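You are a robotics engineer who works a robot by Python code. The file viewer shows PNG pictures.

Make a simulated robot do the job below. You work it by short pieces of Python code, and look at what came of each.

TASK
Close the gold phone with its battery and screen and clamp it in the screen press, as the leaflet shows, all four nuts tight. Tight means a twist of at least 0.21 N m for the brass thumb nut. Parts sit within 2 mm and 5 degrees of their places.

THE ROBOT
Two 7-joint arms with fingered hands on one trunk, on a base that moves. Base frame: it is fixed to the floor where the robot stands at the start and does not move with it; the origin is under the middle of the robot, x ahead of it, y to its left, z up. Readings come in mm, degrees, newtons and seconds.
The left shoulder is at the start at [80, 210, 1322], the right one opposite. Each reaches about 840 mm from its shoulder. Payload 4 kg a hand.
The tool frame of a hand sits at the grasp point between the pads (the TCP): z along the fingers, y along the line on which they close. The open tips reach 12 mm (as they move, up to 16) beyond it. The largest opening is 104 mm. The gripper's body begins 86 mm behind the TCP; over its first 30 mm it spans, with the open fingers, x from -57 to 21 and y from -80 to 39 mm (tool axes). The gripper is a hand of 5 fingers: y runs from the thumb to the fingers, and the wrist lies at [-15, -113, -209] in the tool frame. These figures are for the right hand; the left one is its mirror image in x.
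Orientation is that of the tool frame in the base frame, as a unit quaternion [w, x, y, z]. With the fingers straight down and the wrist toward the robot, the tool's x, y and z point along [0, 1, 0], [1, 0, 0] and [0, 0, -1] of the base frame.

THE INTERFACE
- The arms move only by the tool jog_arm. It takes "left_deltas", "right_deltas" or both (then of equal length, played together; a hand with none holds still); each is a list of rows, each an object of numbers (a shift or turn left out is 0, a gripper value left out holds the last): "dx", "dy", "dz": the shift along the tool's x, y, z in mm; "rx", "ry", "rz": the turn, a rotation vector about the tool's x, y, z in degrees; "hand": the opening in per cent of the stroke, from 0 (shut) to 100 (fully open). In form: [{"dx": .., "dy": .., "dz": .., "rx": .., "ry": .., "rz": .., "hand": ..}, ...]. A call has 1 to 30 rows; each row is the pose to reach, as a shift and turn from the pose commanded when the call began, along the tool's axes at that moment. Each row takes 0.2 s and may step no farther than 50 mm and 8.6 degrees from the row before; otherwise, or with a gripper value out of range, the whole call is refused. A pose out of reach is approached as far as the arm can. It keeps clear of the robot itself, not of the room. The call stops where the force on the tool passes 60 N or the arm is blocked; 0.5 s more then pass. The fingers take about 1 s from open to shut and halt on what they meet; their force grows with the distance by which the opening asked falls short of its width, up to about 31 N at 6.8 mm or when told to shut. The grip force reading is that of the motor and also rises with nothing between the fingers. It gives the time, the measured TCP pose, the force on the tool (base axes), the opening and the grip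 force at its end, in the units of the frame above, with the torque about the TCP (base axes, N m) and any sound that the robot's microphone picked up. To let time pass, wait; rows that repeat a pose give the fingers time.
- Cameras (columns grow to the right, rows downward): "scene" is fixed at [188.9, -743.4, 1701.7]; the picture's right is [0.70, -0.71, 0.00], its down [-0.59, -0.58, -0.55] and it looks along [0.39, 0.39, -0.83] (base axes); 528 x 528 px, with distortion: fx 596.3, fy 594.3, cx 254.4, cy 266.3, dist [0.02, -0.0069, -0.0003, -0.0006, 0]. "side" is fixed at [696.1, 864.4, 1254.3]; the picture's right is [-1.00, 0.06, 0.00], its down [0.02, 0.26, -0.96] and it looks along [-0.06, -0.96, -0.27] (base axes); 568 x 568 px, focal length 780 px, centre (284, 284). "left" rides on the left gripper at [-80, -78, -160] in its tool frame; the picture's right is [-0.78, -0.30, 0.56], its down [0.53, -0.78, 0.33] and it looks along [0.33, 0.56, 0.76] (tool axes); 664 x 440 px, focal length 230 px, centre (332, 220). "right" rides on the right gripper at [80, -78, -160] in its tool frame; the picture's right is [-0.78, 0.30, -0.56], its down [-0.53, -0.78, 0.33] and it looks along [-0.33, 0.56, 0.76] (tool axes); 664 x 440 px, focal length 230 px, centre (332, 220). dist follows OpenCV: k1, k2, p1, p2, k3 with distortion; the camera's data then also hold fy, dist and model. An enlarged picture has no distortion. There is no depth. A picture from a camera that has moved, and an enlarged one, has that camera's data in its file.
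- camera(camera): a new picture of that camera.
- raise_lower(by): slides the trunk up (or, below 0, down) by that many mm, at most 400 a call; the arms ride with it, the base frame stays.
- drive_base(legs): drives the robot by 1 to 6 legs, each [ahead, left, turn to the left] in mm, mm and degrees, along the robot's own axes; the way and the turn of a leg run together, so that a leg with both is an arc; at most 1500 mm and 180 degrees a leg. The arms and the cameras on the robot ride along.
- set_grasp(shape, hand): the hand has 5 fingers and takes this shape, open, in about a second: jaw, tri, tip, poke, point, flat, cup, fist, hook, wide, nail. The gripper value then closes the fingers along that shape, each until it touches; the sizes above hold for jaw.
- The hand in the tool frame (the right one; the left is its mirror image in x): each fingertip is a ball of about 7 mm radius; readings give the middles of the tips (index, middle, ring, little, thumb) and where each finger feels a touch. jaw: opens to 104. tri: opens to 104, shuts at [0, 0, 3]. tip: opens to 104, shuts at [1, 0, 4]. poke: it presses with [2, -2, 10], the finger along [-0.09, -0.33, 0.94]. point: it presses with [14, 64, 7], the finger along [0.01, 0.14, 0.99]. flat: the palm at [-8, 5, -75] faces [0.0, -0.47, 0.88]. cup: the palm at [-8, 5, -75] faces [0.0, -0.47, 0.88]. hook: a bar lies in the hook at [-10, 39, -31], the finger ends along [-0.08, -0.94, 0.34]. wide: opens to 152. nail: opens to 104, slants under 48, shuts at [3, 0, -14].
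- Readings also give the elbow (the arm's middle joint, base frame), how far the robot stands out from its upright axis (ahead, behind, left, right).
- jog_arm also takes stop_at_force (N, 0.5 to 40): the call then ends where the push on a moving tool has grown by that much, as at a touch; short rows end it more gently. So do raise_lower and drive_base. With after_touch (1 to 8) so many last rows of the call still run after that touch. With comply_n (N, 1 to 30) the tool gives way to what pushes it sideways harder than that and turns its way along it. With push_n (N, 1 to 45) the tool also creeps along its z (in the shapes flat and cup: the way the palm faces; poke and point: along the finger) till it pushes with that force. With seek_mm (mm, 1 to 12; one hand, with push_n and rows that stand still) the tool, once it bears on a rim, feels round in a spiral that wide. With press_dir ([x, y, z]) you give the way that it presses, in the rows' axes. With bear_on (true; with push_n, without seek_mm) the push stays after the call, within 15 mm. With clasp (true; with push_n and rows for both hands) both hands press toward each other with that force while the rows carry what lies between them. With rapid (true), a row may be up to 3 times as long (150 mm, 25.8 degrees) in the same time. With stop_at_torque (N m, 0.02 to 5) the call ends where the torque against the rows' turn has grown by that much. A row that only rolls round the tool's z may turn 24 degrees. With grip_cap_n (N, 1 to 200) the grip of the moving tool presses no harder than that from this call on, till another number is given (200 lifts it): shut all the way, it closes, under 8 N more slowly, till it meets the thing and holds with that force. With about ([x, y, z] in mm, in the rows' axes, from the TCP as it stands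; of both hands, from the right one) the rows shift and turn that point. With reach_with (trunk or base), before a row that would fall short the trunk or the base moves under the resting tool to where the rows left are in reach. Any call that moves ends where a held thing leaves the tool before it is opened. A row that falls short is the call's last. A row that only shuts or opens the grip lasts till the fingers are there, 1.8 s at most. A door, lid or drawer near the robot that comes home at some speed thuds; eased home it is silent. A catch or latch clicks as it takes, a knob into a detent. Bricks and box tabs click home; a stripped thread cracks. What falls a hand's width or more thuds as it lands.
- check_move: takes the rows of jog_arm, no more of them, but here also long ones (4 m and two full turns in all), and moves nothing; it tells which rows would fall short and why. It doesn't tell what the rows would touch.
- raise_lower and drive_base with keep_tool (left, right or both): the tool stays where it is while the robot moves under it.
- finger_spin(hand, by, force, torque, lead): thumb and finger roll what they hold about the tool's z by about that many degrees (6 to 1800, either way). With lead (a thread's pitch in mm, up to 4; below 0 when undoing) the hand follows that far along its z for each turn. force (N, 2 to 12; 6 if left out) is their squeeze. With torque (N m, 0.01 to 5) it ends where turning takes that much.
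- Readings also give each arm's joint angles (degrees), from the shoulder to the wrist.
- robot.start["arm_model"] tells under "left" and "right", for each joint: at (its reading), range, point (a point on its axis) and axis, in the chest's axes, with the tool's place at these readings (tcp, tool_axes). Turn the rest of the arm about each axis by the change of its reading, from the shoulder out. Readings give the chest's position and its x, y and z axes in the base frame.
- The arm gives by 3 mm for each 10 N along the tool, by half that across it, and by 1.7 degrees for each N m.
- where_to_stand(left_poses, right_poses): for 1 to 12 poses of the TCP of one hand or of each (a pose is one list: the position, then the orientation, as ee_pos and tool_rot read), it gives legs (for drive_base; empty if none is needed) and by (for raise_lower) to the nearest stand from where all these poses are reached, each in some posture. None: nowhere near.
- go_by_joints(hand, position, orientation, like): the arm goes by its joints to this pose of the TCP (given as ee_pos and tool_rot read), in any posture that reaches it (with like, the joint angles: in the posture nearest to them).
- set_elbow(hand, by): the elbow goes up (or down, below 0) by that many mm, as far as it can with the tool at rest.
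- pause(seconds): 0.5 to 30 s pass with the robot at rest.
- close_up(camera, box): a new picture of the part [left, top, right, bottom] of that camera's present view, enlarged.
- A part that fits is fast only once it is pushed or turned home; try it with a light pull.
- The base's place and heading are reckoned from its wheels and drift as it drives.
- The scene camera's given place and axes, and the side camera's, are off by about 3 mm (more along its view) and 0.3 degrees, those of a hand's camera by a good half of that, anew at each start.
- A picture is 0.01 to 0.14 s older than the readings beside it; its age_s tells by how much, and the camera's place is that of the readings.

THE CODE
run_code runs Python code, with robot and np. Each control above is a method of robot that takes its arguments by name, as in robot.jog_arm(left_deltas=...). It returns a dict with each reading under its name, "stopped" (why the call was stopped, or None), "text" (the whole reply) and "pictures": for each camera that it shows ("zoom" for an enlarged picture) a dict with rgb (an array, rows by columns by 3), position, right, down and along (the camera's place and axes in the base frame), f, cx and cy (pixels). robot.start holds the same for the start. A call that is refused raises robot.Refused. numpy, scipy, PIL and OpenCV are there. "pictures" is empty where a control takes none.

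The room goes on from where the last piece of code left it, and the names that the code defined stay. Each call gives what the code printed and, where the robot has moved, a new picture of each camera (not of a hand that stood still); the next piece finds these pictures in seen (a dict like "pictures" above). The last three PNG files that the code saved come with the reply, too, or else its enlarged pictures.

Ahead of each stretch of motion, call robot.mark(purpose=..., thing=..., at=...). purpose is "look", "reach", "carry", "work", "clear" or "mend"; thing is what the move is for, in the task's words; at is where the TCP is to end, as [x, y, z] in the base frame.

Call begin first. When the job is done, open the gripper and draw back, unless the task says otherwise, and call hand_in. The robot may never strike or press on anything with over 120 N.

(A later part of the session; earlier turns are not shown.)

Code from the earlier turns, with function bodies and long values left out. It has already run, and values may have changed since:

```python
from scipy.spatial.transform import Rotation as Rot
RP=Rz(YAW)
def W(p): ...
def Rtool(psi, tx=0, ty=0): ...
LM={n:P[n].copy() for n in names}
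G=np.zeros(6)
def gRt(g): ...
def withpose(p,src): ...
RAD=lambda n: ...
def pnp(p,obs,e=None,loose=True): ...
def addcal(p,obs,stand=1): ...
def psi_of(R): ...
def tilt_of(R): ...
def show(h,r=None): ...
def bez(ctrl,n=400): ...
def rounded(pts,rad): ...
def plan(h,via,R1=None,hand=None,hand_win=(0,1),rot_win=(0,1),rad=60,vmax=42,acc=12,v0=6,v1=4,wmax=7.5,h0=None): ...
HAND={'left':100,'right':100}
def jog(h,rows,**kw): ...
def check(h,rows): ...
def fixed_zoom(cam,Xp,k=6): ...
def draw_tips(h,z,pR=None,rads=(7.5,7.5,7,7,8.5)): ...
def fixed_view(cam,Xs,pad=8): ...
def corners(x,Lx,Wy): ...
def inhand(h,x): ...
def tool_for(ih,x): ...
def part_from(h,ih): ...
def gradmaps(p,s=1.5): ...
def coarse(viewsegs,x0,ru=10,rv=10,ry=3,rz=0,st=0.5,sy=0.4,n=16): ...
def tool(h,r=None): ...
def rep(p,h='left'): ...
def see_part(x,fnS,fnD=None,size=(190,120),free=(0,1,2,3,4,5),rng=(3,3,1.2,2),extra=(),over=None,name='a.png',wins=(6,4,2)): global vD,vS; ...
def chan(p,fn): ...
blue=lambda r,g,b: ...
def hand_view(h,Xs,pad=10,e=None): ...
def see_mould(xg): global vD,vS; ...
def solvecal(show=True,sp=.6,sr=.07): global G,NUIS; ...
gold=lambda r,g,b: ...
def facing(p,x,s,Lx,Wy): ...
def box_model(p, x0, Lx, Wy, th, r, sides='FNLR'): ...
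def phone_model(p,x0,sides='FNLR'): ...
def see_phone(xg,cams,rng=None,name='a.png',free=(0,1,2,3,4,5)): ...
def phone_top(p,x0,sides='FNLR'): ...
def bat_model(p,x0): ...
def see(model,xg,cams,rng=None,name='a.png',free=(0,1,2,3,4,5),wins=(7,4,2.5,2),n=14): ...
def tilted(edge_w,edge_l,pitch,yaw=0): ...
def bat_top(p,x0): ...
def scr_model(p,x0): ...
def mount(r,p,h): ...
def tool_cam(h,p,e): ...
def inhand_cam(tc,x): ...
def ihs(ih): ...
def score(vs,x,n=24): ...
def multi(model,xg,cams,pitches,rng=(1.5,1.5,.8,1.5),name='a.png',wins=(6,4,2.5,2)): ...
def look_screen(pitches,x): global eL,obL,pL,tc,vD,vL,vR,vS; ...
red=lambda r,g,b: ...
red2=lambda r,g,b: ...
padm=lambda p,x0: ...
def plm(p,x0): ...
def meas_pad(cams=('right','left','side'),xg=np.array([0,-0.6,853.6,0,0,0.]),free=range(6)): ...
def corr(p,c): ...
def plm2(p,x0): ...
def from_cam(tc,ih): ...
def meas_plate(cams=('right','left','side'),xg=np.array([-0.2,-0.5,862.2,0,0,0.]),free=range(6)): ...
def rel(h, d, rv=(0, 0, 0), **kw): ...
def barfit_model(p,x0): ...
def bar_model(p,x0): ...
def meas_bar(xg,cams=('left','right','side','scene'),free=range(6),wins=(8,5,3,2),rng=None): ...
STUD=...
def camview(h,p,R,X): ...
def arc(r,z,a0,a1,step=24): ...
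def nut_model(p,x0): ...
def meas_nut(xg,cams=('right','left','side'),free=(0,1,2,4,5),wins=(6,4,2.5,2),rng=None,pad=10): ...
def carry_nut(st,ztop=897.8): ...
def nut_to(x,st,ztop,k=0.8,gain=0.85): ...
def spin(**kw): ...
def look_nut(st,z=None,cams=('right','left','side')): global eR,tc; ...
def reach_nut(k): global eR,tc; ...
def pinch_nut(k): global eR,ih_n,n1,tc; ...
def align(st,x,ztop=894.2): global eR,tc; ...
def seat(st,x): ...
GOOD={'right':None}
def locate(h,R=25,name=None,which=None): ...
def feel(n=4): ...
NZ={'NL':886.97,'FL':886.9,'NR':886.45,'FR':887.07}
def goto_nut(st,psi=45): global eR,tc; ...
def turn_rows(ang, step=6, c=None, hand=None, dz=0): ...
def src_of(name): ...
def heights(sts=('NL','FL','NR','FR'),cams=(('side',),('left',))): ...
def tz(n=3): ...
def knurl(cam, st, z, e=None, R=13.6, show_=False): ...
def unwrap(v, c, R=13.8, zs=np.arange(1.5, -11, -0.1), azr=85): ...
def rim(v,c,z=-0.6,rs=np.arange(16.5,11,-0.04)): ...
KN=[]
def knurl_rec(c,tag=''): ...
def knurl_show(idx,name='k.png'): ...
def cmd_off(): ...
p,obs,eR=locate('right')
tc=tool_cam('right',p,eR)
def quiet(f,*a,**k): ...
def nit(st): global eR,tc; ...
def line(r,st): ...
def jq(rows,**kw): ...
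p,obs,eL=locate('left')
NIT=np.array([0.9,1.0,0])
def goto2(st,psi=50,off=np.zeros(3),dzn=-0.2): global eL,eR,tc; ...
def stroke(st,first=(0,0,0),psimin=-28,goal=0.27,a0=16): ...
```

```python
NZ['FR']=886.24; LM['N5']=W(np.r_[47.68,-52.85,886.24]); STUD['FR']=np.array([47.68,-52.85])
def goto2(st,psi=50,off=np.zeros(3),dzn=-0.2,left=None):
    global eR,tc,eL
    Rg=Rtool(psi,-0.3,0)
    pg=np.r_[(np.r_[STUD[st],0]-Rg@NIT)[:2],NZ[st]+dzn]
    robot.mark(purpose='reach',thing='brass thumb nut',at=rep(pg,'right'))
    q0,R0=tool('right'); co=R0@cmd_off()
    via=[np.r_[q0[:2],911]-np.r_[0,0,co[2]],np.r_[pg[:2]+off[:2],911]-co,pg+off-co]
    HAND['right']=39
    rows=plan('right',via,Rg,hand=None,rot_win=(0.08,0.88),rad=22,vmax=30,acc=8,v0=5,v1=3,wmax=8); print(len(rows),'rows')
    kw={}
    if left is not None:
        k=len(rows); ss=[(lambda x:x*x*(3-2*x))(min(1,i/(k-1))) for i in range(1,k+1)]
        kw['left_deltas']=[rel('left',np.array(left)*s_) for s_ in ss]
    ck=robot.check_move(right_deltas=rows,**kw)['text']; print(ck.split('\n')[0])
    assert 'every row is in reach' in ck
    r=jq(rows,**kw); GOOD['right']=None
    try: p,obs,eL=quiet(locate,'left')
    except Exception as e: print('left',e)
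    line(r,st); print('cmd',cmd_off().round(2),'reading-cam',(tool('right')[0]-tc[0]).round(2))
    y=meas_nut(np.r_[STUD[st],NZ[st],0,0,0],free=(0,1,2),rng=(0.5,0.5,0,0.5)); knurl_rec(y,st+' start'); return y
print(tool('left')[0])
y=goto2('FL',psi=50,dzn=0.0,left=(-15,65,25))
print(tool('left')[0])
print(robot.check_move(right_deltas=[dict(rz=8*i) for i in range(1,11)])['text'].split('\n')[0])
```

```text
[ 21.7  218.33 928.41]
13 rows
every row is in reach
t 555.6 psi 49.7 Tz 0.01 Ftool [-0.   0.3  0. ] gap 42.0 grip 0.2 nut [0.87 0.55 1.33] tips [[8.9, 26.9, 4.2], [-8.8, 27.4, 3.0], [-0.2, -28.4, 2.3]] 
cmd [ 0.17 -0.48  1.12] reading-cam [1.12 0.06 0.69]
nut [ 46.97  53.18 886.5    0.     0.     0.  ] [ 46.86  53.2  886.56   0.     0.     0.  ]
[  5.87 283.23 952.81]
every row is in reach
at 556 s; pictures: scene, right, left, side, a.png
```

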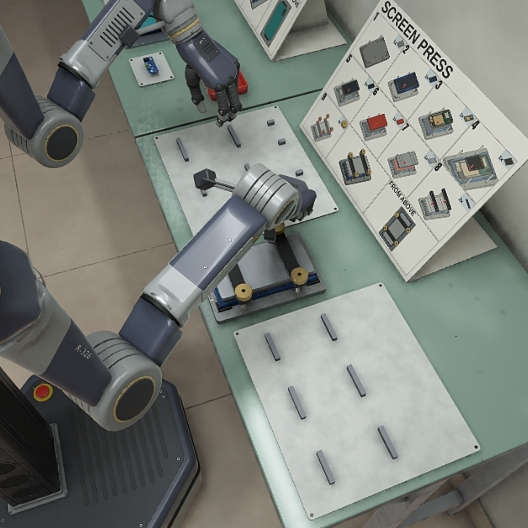

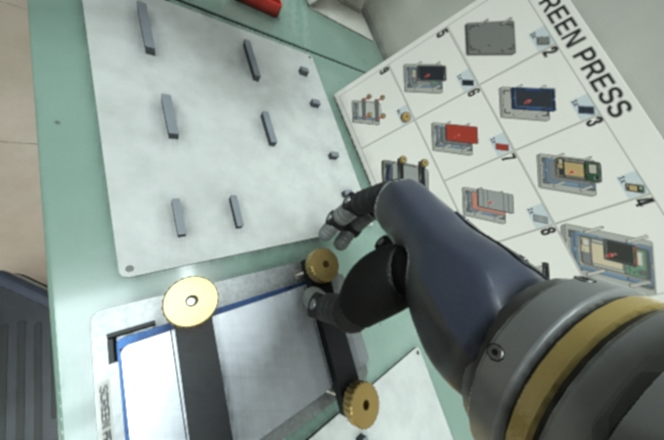

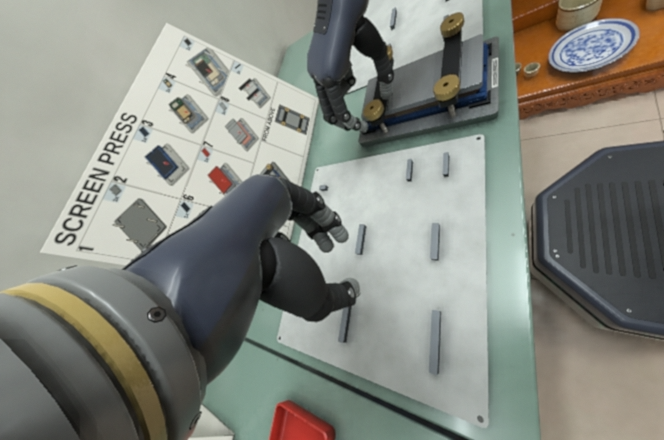

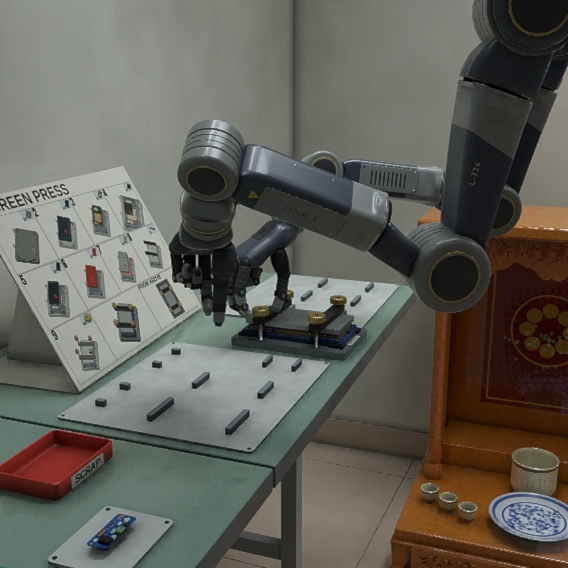

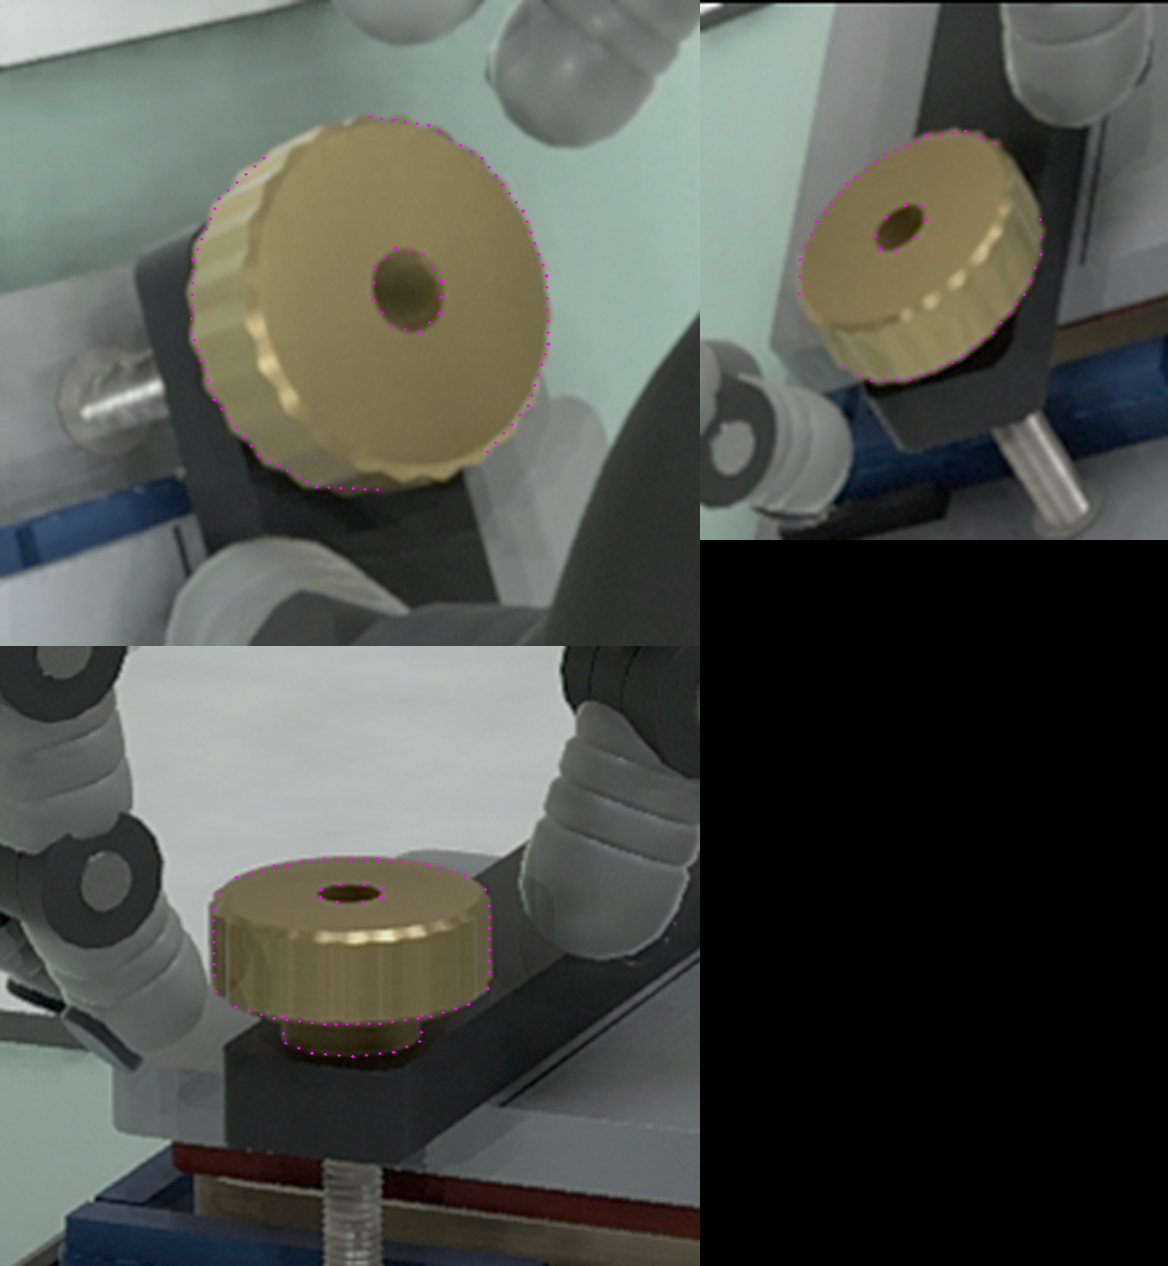

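```python
def stroke(st,first=(0,0,0),psimin=-34,goal=0.27,a0=20):
    robot.mark(purpose='work',thing='brass thumb nut',at=rep(np.r_[STUD[st],NZ[st]-1],'right'))
    f=dict(dx=first[0],dy=first[1],dz=first[2],hand=9)
    r=jq([f,f],grip_cap_n=200); n=line(r,st); Ts=[]; why=''
    while True:
        R0=tool('right')[1]; psi=psi_of(R0); t1=Ts[-1] if Ts else 0
        Ft=R0.T@(RP.T@gRt(G)[0])@np.array(r['right_force'])
        a=a0 if not Ts else (15 if t1<0.17 else 10 if t1<0.23 else 5)
        a=min(a,psi-psimin)
        if a<3: why='range'; break
        cx=float(np.clip(0.6*(n[0]-1.8),-0.8,1.2)); cy=float(np.clip(0.4*(n[1]-1.0),-0.5,0.5))
        if not Ts: cx-=0.5
        if Ft[0]<-6: cx=min(cx,0)
        k=int(np.ceil(a/6.01)); rows=[dict(rz=a*i/k,dx=cx*i/k,dy=cy*i/k) for i in range(1,k+1)]
        r=jq(rows,about=[1.2,1.0,0]); n=line(r,st); Ts.append(r['right_wrist_torque'][2])
        if r['stopped']: why='stopped'; break
        if len(Ts)>=3 and (np.mean(Ts[-3:])>=goal-0.005 or np.mean(Ts[-2:])>=goal+0.025) or Ts[-1]>0.38: why='torque'; break
        if n[0]<-1.5 or n[0]>4.2: why='drift'; break
    r=jq([dict(hand=39)]); line(r,st); print('end:',why,Ts)
    y=meas_nut(np.r_[STUD[st],NZ[st],0,0,0],cams=('right','left','side'),free=(0,1,2),rng=(0.5,0.5,0,0.5)); knurl_rec(y,st+' end'); knurl_show([len(KN)-2,len(KN)-1])
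    return why,Ts
res=stroke('FL',first=(-0.3,0,1.1))
```

```text
t 556.5 psi 49.6 Tz 0.00 Ftool [-1.2 -0.8  0.2] gap 22.1 grip 31.1 nut [0.82 0.85 0.13] tips [[9.2, 17.4, 4.1], [-8.4, 16.3, 2.7], [-1.0, -19.0, 3.2]] 
t 558.1 psi 30.1 Tz 0.09 Ftool [ 3.7 -2.2 -0.3] gap 17.0 grip 31.2 nut [0.1  0.77 0.36] tips [[7.3, 17.1, 3.7], [-11.0, 15.2, 2.8], [-2.7, -16.5, 2.1]] 
t 559.5 psi 14.8 Tz 0.11 Ftool [ 2.9 -1.5  0.1] gap 16.3 grip 30.6 nut [ 1.2   0.69 -0.11] tips [[8.3, 15.8, 3.7], [-11.0, 14.1, 2.4], [-5.4, -16.8, 1.5]] 
t 560.5 psi -0.3 Tz 0.17 Ftool [ 1.2 -3.   0.6] gap 15.8 grip 28.8 nut [1.61 0.3  0.75] tips [[8.3, 15.8, 3.7], [-10.3, 13.5, 3.4], [-4.4, -17.4, 1.6]] 
t 561.5 psi -10.0 Tz 0.28 Ftool [ 1.9  1.2 -0.5] gap 15.4 grip 28.0 nut [1.69 0.06 0.32] tips [[8.3, 15.8, 3.7], [-9.7, 13.8, 3.1], [-5.9, -17.0, 2.0]] 
t 562.3 psi -15.1 Tz 0.13 Ftool [-8.5 -0.5  0. ] gap 15.0 grip 27.0 nut [ 7.74  0.08 -0.08] tips [[8.3, 15.8, 3.7], [-9.8, 11.8, 2.0], [-5.4, -16.7, 1.1]] 
t 565.1 psi -15.2 Tz 0.00 Ftool [-0.6 -0.2 -0.4] gap 42.0 grip 0.0 nut [ 7.52 -0.22 -1.03] tips [[9.6, 26.2, 3.0], [-9.2, 27.5, 3.4], [1.8, -28.9, 3.7]] 
end: drift [0.09, 0.11, 0.17, 0.28, 0.13]
nut [ 46.97  53.18 886.5    0.     0.     0.  ] [ 46.88  53.29 886.57   0.     0.     0.  ]
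at 565 s; pictures: scene, right, side, a.png, k.png
```

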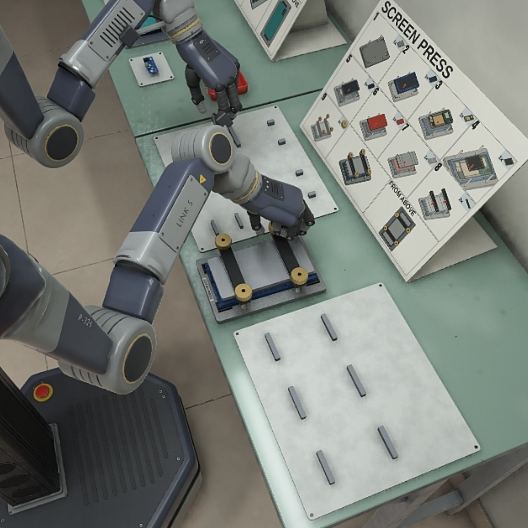

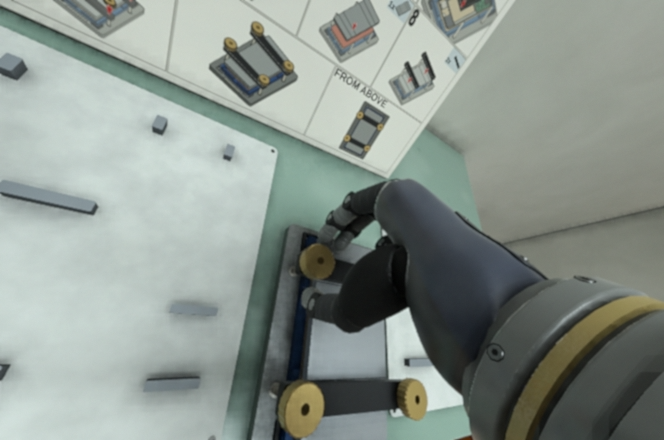

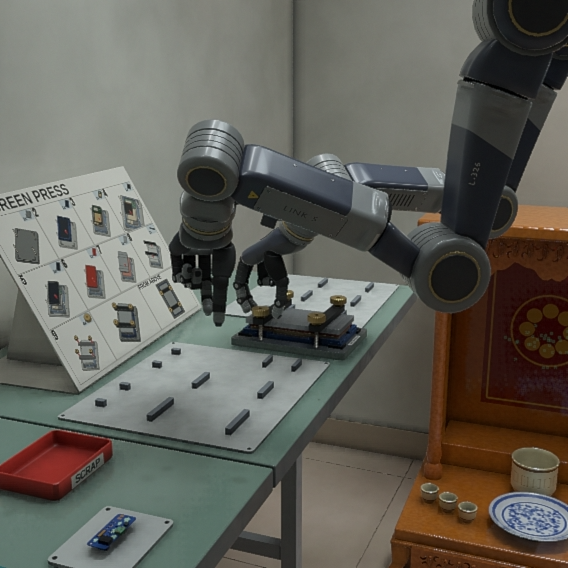

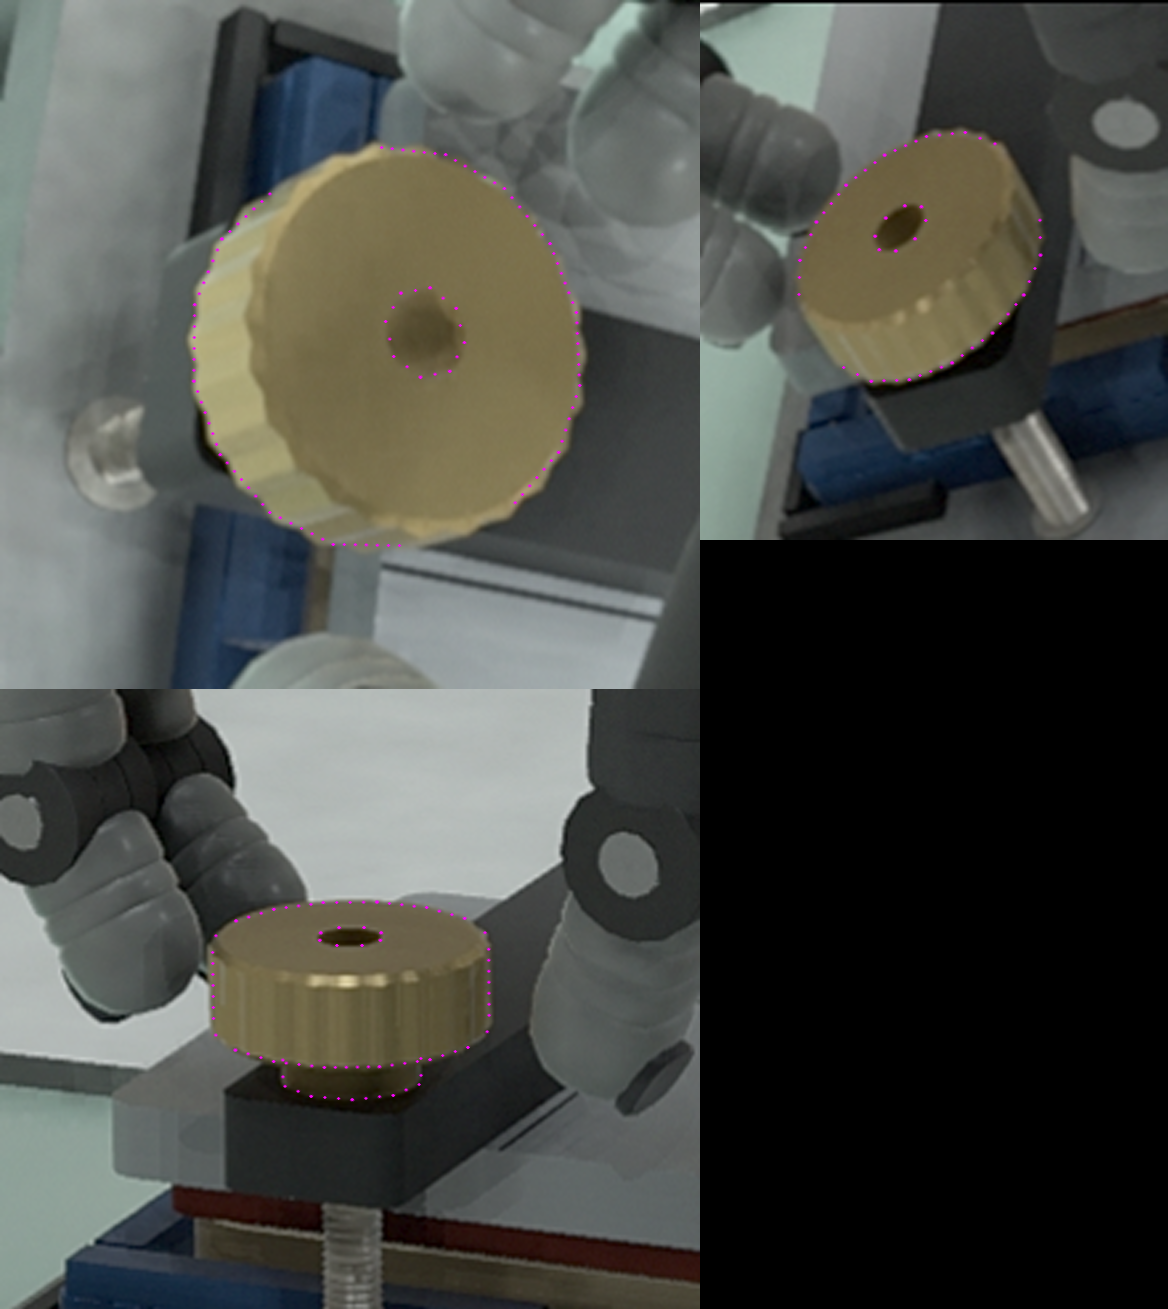

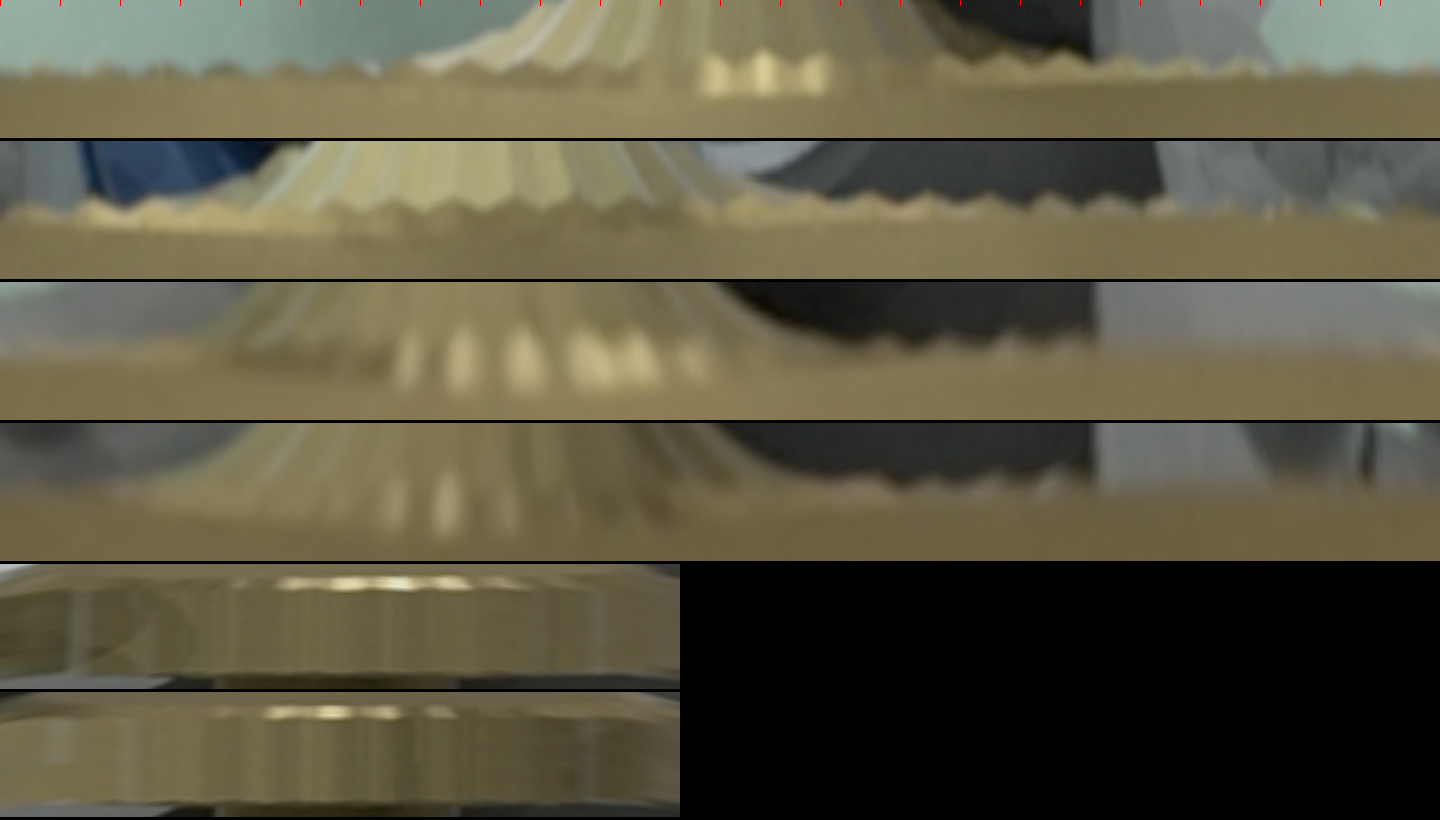

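```python
STUD['FL']=np.array([46.88,53.2]); NZ['FL']=886.48; LM['N6']=W(np.r_[STUD['FL'],NZ['FL']])
def swing_back(st,psi=48,dzn=-1.0):
    global eL
    n=nit(st); q0,R0=tool('right'); co=R0@cmd_off(); off=q0-tc[0]; print('cmd',co.round(2),'off',off.round(2))
    Rg=Rtool(psi,-0.3,0); pg=np.r_[(np.r_[STUD[st],0]-Rg@NIT)[:2],NZ[st]+dzn]
    robot.mark(purpose='reach',thing='brass thumb nut',at=rep(pg,'right'))
    a=psi-psi_of(R0); k=int(np.ceil(abs(a)/8.2)); rv=Rot.from_matrix(R0.T@Rg).as_rotvec(); d=R0.T@(pg+off*0.7-q0-co)
    rows=[]
    for i in range(1,k+1):
        f=min(1,2.5*i/k); rows.append(dict(zip(('dx','dy','dz','rx','ry','rz'),[round(float(v_),3) for v_ in np.r_[d*f,np.degrees(rv)*i/k]])))
    r=jq(rows); n=line(r,st); c=cmd_off(); print('cmd',c.round(2)); return n,c
n,c=swing_back('FL')
```

```text
cmd [0.92 3.89 0.43] off [0.71 0.12 0.71]
t 567.2 psi 47.7 Tz -0.02 Ftool [-0.6 -0.9  0.8] gap 42.0 grip 0.0 nut [ 1.17  1.23 -0.35] tips [[9.6, 26.2, 3.0], [-9.2, 27.5, 3.4], [1.8, -28.9, 3.7]] 
cmd [-0.43  0.69  0.09]
at 567 s; pictures: scene, right, side, 2776_zoom.png, 2777_zoom.png, 2778_zoom.png
```

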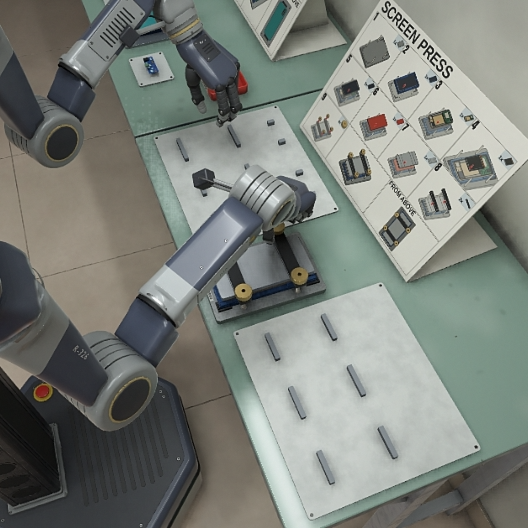

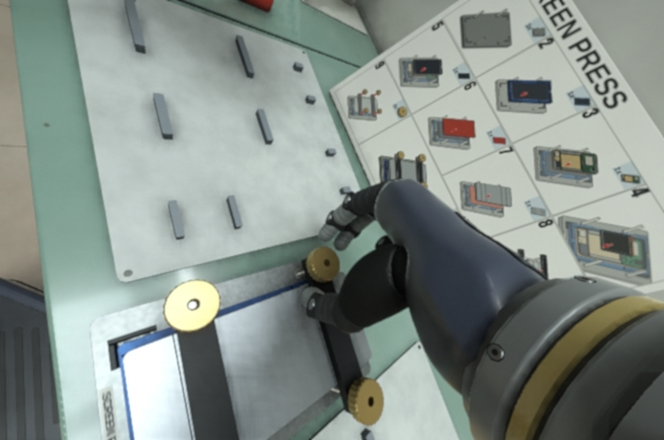

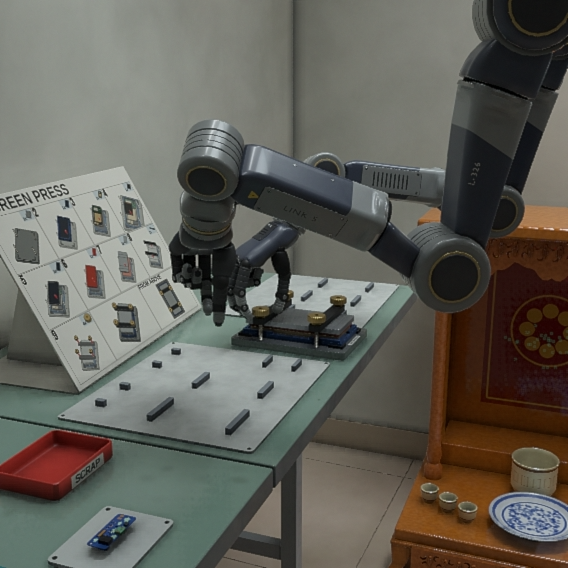

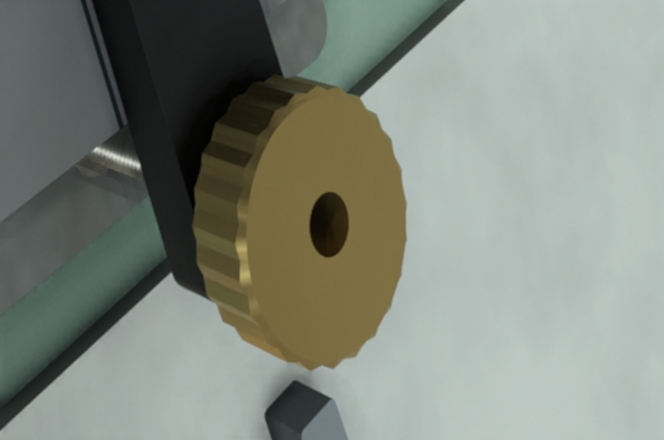

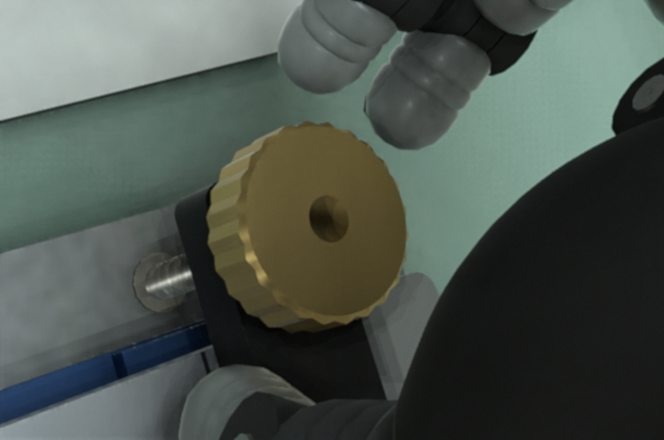

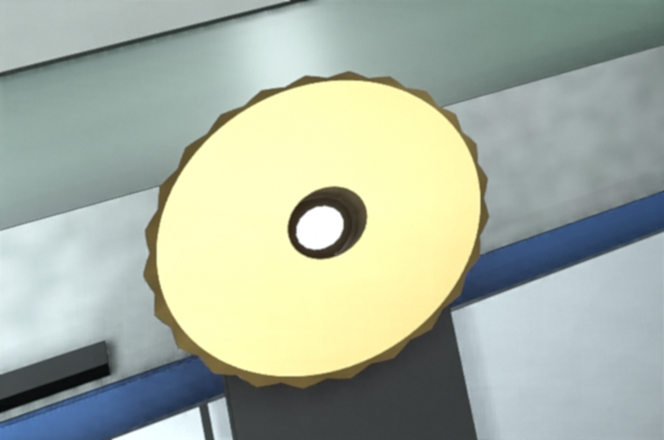

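```python
def stroke(st,first=(0,0,0),psimin=-34,goal=0.27,a0=18,nx=0.7,steps=(15,10,5)):
    robot.mark(purpose='work',thing='brass thumb nut',at=rep(np.r_[STUD[st],NZ[st]-1],'right'))
    f=dict(dx=first[0],dy=first[1],dz=first[2],hand=9)
    r=jq([f,f],grip_cap_n=200); n=line(r,st); Ts=[]; why=''
    while True:
        R0=tool('right')[1]; psi=psi_of(R0); t1=Ts[-1] if Ts else 0
        Ft=R0.T@(RP.T@gRt(G)[0])@np.array(r['right_force'])
        a=a0 if not Ts else (steps[0] if t1<0.17 else steps[1] if t1<0.23 else steps[2])
        a=min(a,psi-psimin)
        if a<3: why='range'; break
        cx=float(np.clip(0.6*(n[0]-nx),-0.8,1.2)); cy=float(np.clip(0.4*(n[1]-1.0),-0.5,0.5)); cz=float(np.clip(0.5*(n[2]+1.0),-0.3,0.5))
        if Ft[0]<-6: cx=min(cx,0)
        if Ts and Ft[0]>0 and n[0]>-0.3: cx=max(cx,0.4)
        k=int(np.ceil(a/6.01)); rows=[dict(rz=a*i/k,dx=cx*i/k,dy=cy*i/k,dz=cz*i/k) for i in range(1,k+1)]
        r=jq(rows,about=[nx,1.0,0]); n=line(r,st); Ts.append(r['right_wrist_torque'][2])
        if r['stopped']: why='stopped'; break
        if len(Ts)>=3 and (np.mean(Ts[-3:])>=goal-0.005 or np.mean(Ts[-2:])>=goal+0.025) or Ts[-1]>0.38: why='torque'; break
        if n[0]<-1.8 or n[0]>4.2: why='drift'; break
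    r=jq([dict(hand=39)]); line(r,st); print('end:',why,Ts)
    y=meas_nut(np.r_[STUD[st],NZ[st],0,0,0],cams=('right','left','side'),free=(0,1,2),rng=(0.5,0.5,0,0.5)); knurl_rec(y,st+' end'); knurl_show([len(KN)-2,len(KN)-1])
    return why,Ts
res=stroke('FL',first=(0.6,-0.3,0.5),steps=(10,7,5))
```

```text
t 568.7 psi 47.8 Tz 0.04 Ftool [ 0.5 -1.4  0.1] gap 17.5 grip 31.0 nut [-0.39  1.68 -1.52] tips [[8.1, 16.2, 2.7], [-10.3, 15.8, 4.4], [-1.0, -16.8, 3.0]] 
t 570.0 psi 30.1 Tz 0.14 Ftool [ 5.  -2.6  0.2] gap 16.2 grip 30.7 nut [-1.57  1.63 -1.7 ] tips [[9.2, 14.5, 2.3], [-11.5, 15.9, 4.2], [-7.0, -16.1, 1.9]] 
t 570.9 psi 19.9 Tz 0.08 Ftool [-4.  -3.2  0.2] gap 14.4 grip 27.8 nut [ 5.3   0.56 -1.65] tips [[10.9, 16.7, 4.9], [-10.0, 11.2, 2.0], [-2.7, -15.7, 2.7]] 
t 572.9 psi 20.1 Tz 0.01 Ftool [0.1 0.4 0.5] gap 39.4 grip 0.0 nut [ 3.89 -0.   -1.61] tips [[8.8, 27.3, 3.9], [-9.0, 26.6, 3.6], [-0.1, -28.4, 3.5]] 
end: drift [0.14, 0.08]
nut [ 46.88  53.2  886.48   0.     0.     0.  ] [ 46.76  53.32 886.56   0.     0.     0.  ]
at 573 s; pictures: scene, right, side, a.png, k.png
```

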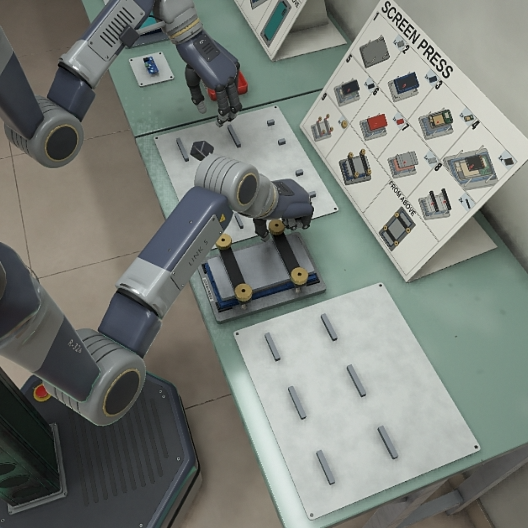

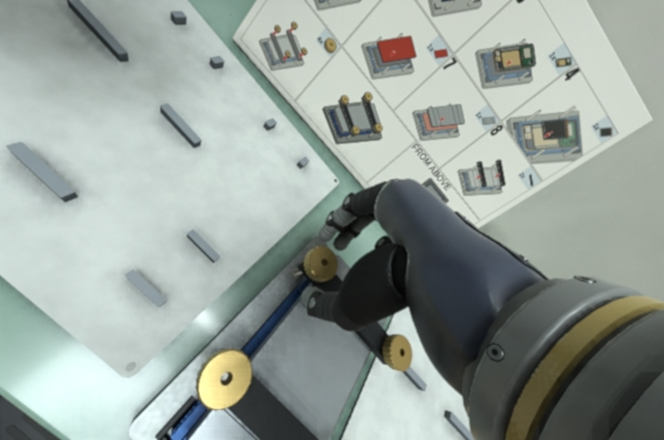

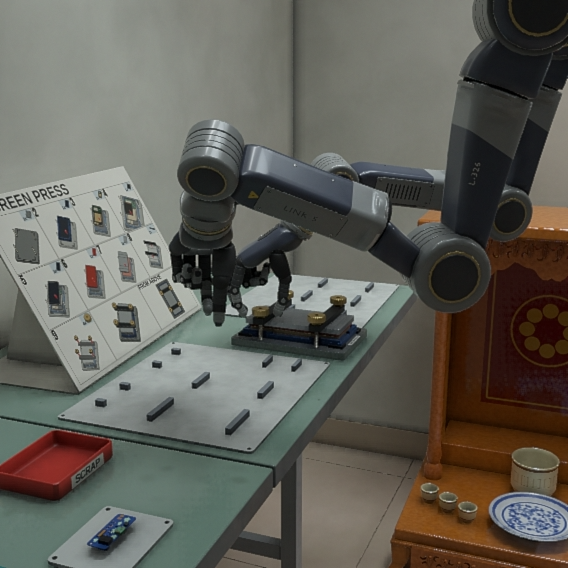

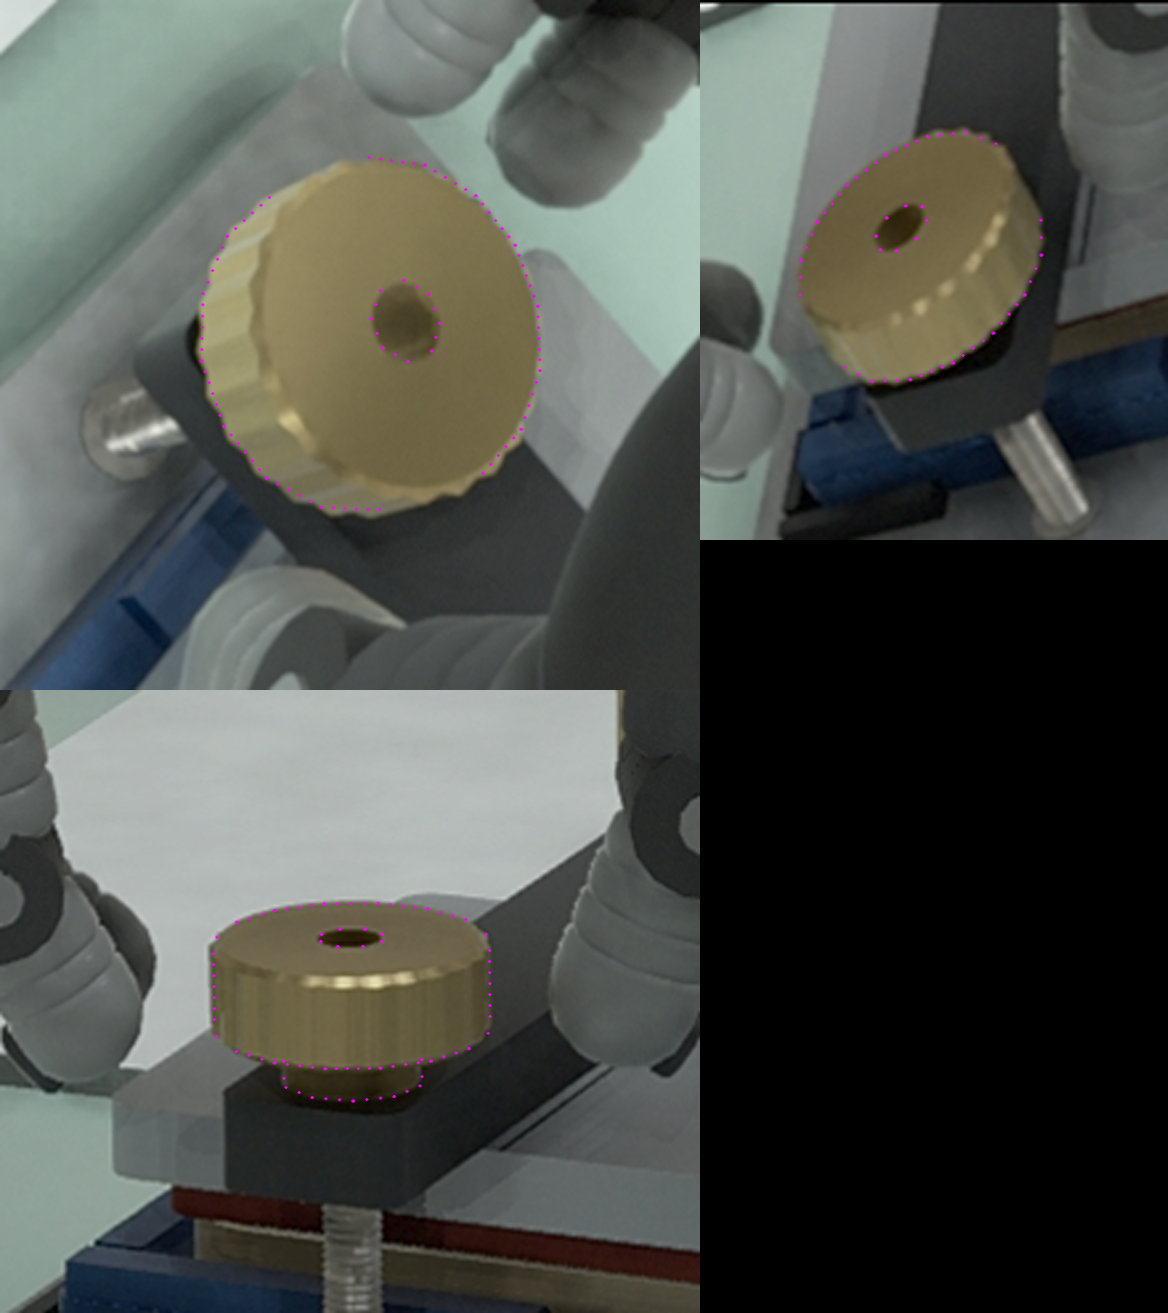

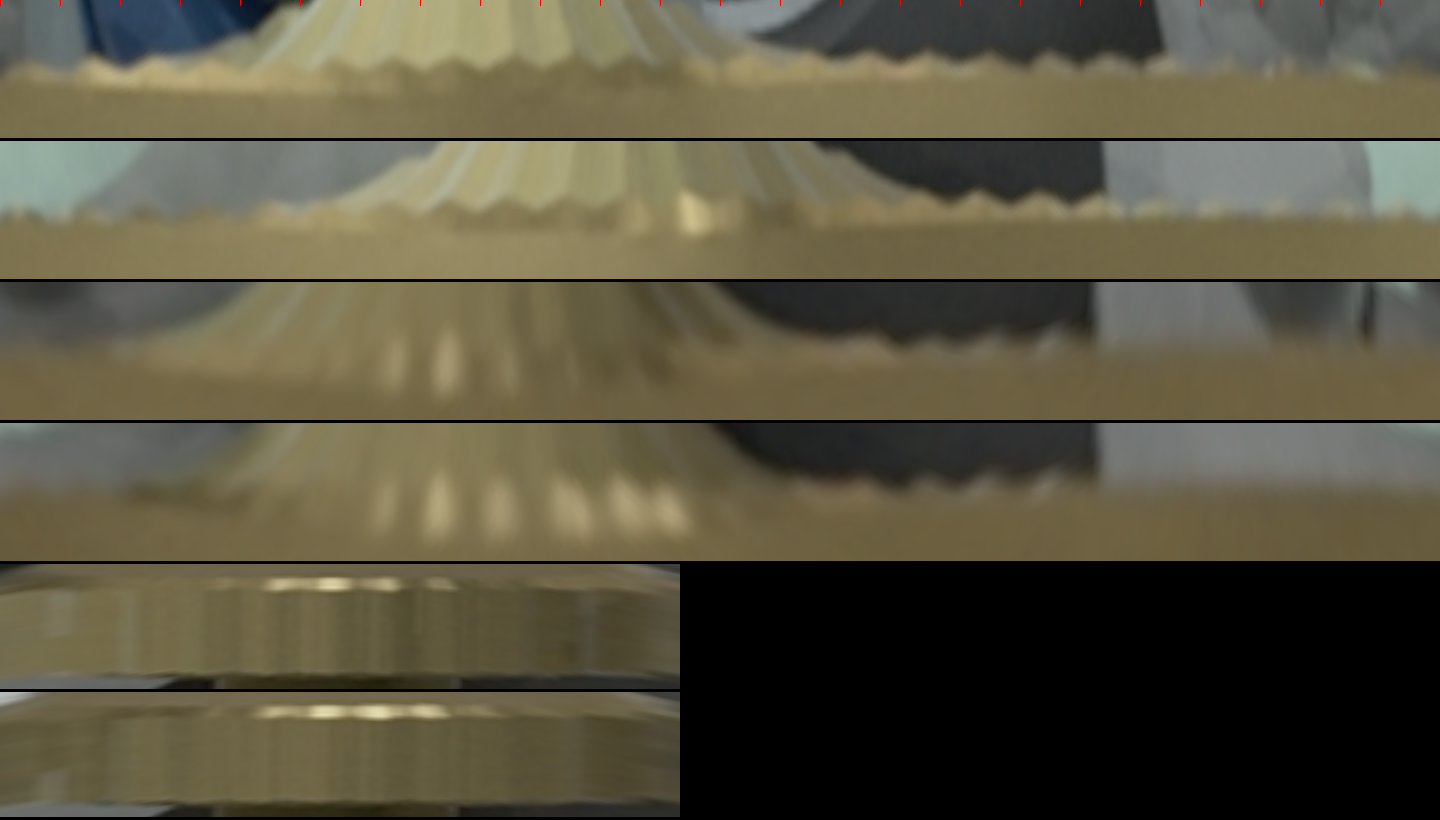

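```python
def balance(r,n):
    R0=tool('right')[1]; Ft=R0.T@(RP.T@gRt(G)[0])@np.array(r['right_force']); tp=np.array(r['right_fingertips'])
    xs=(tp[4,0]-n[0])+(0.5*(tp[0,0]+tp[1,0])-n[0])
    return -30*xs*14/18+12.8*Ft[0]-22,Ft
def stroke(st,psimin=-34,goal=0.27,a0=12,steps=(10,8,5),pre=False):
    robot.mark(purpose='work',thing='brass thumb nut',at=rep(np.r_[STUD[st],NZ[st]-1],'right'))
    n=nit(st); c=cmd_off(); d=(n-c)-np.array([0.0,1.2,-1.0]); print('first',d.round(2))
    f=dict(dx=float(d[0]),dy=float(d[1]),dz=float(d[2]))
    r=jq(([f] if abs(n[0])>1.5 else [])+[dict(f,hand=9)]*2,grip_cap_n=200); n=line(r,st); Ts=[]; why=''
    while True:
        B,Ft=balance(r,n); psi=psi_of(tool('right')[1]); t1=Ts[-1] if Ts else 0
        a=a0 if not Ts else (steps[0] if t1<0.17 else steps[1] if t1<0.23 else steps[2])
        a=min(a,psi-psimin)
        if a<3: why='range'; break
        cx=float(np.clip((B-20)/60,-1.0,1.4)); cy=float(np.clip(0.4*(n[1]-1.2),-0.5,0.5)); cz=float(np.clip(0.5*(n[2]+1.0),-0.3,0.5))
        if not Ts: cx=float(np.clip(cx+1.6,0.5,2.4))
        if Ft[0]<-7: cx=min(cx,0)
        print('      B %.0f cx %.2f'%(B,cx))
        k=int(np.ceil(a/6.01)); rows=[dict(rz=a*i/k,dx=cx*i/k,dy=cy*i/k,dz=cz*i/k) for i in range(1,k+1)]
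        r=jq(rows,about=[float(n[0]),1.0,0]); n=line(r,st); Ts.append(r['right_wrist_torque'][2])
        if r['stopped']: why='stopped'; break
        if len(Ts)>=3 and (np.mean(Ts[-3:])>=goal-0.005 or np.mean(Ts[-2:])>=goal+0.025) or Ts[-1]>0.38: why='torque'; break
        if n[0]<-4.0 or n[0]>4.2 or balance(r,n)[0]<-130: why='drift'; break
    r=jq([dict(hand=39)]); line(r,st); print('end:',why,Ts)
    y=meas_nut(np.r_[STUD[st],NZ[st],0,0,0],cams=('right','left','side'),free=(0,1,2),rng=(0.5,0.5,0,0.5)); knurl_rec(y,st+' end'); knurl_show([len(KN)-2,len(KN)-1])
    return why,Ts
res=stroke('FL')
```

```text
first [ 2.04 -0.16 -0.25]
t 574.4 psi 20.1 Tz 0.05 Ftool [ 1.3 -0.2  0.5] gap 17.5 grip 30.7 nut [-0.7   1.29 -1.03] tips [[9.3, 15.8, 3.6], [-10.4, 16.5, 2.6], [-0.2, -16.5, 2.9]] 
      B -21 cx 0.92
t 575.3 psi 8.1 Tz 0.10 Ftool [ 0.8 -1.3 -0.2] gap 16.1 grip 30.7 nut [-2.23  1.21 -0.8 ] tips [[8.9, 13.4, 3.0], [-7.5, 16.5, 3.3], [-4.6, -16.0, 1.9]] 
      B -25 cx -0.74
t 576.2 psi -1.7 Tz 0.25 Ftool [ 6.4 -1.7  0.7] gap 15.5 grip 26.6 nut [-5.61 -3.24 -0.26] tips [[7.7, 12.9, 3.8], [-9.7, 17.2, 3.8], [-0.1, -16.9, 2.1]] 
t 578.7 psi -2.4 Tz -0.01 Ftool [0.3 0.4 0.3] gap 40.6 grip 0.1 nut [-4.41 -3.53 -0.07] tips [[8.6, 26.9, 4.2], [-8.6, 26.5, 4.3], [-0.4, -28.3, 3.1]] 
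end: drift [0.1, 0.25]
nut [ 46.88  53.2  886.48   0.     0.     0.  ] [ 46.92  53.2  886.54   0.     0.     0.  ]
at 579 s; pictures: scene, right, side, a.png, k.png
```

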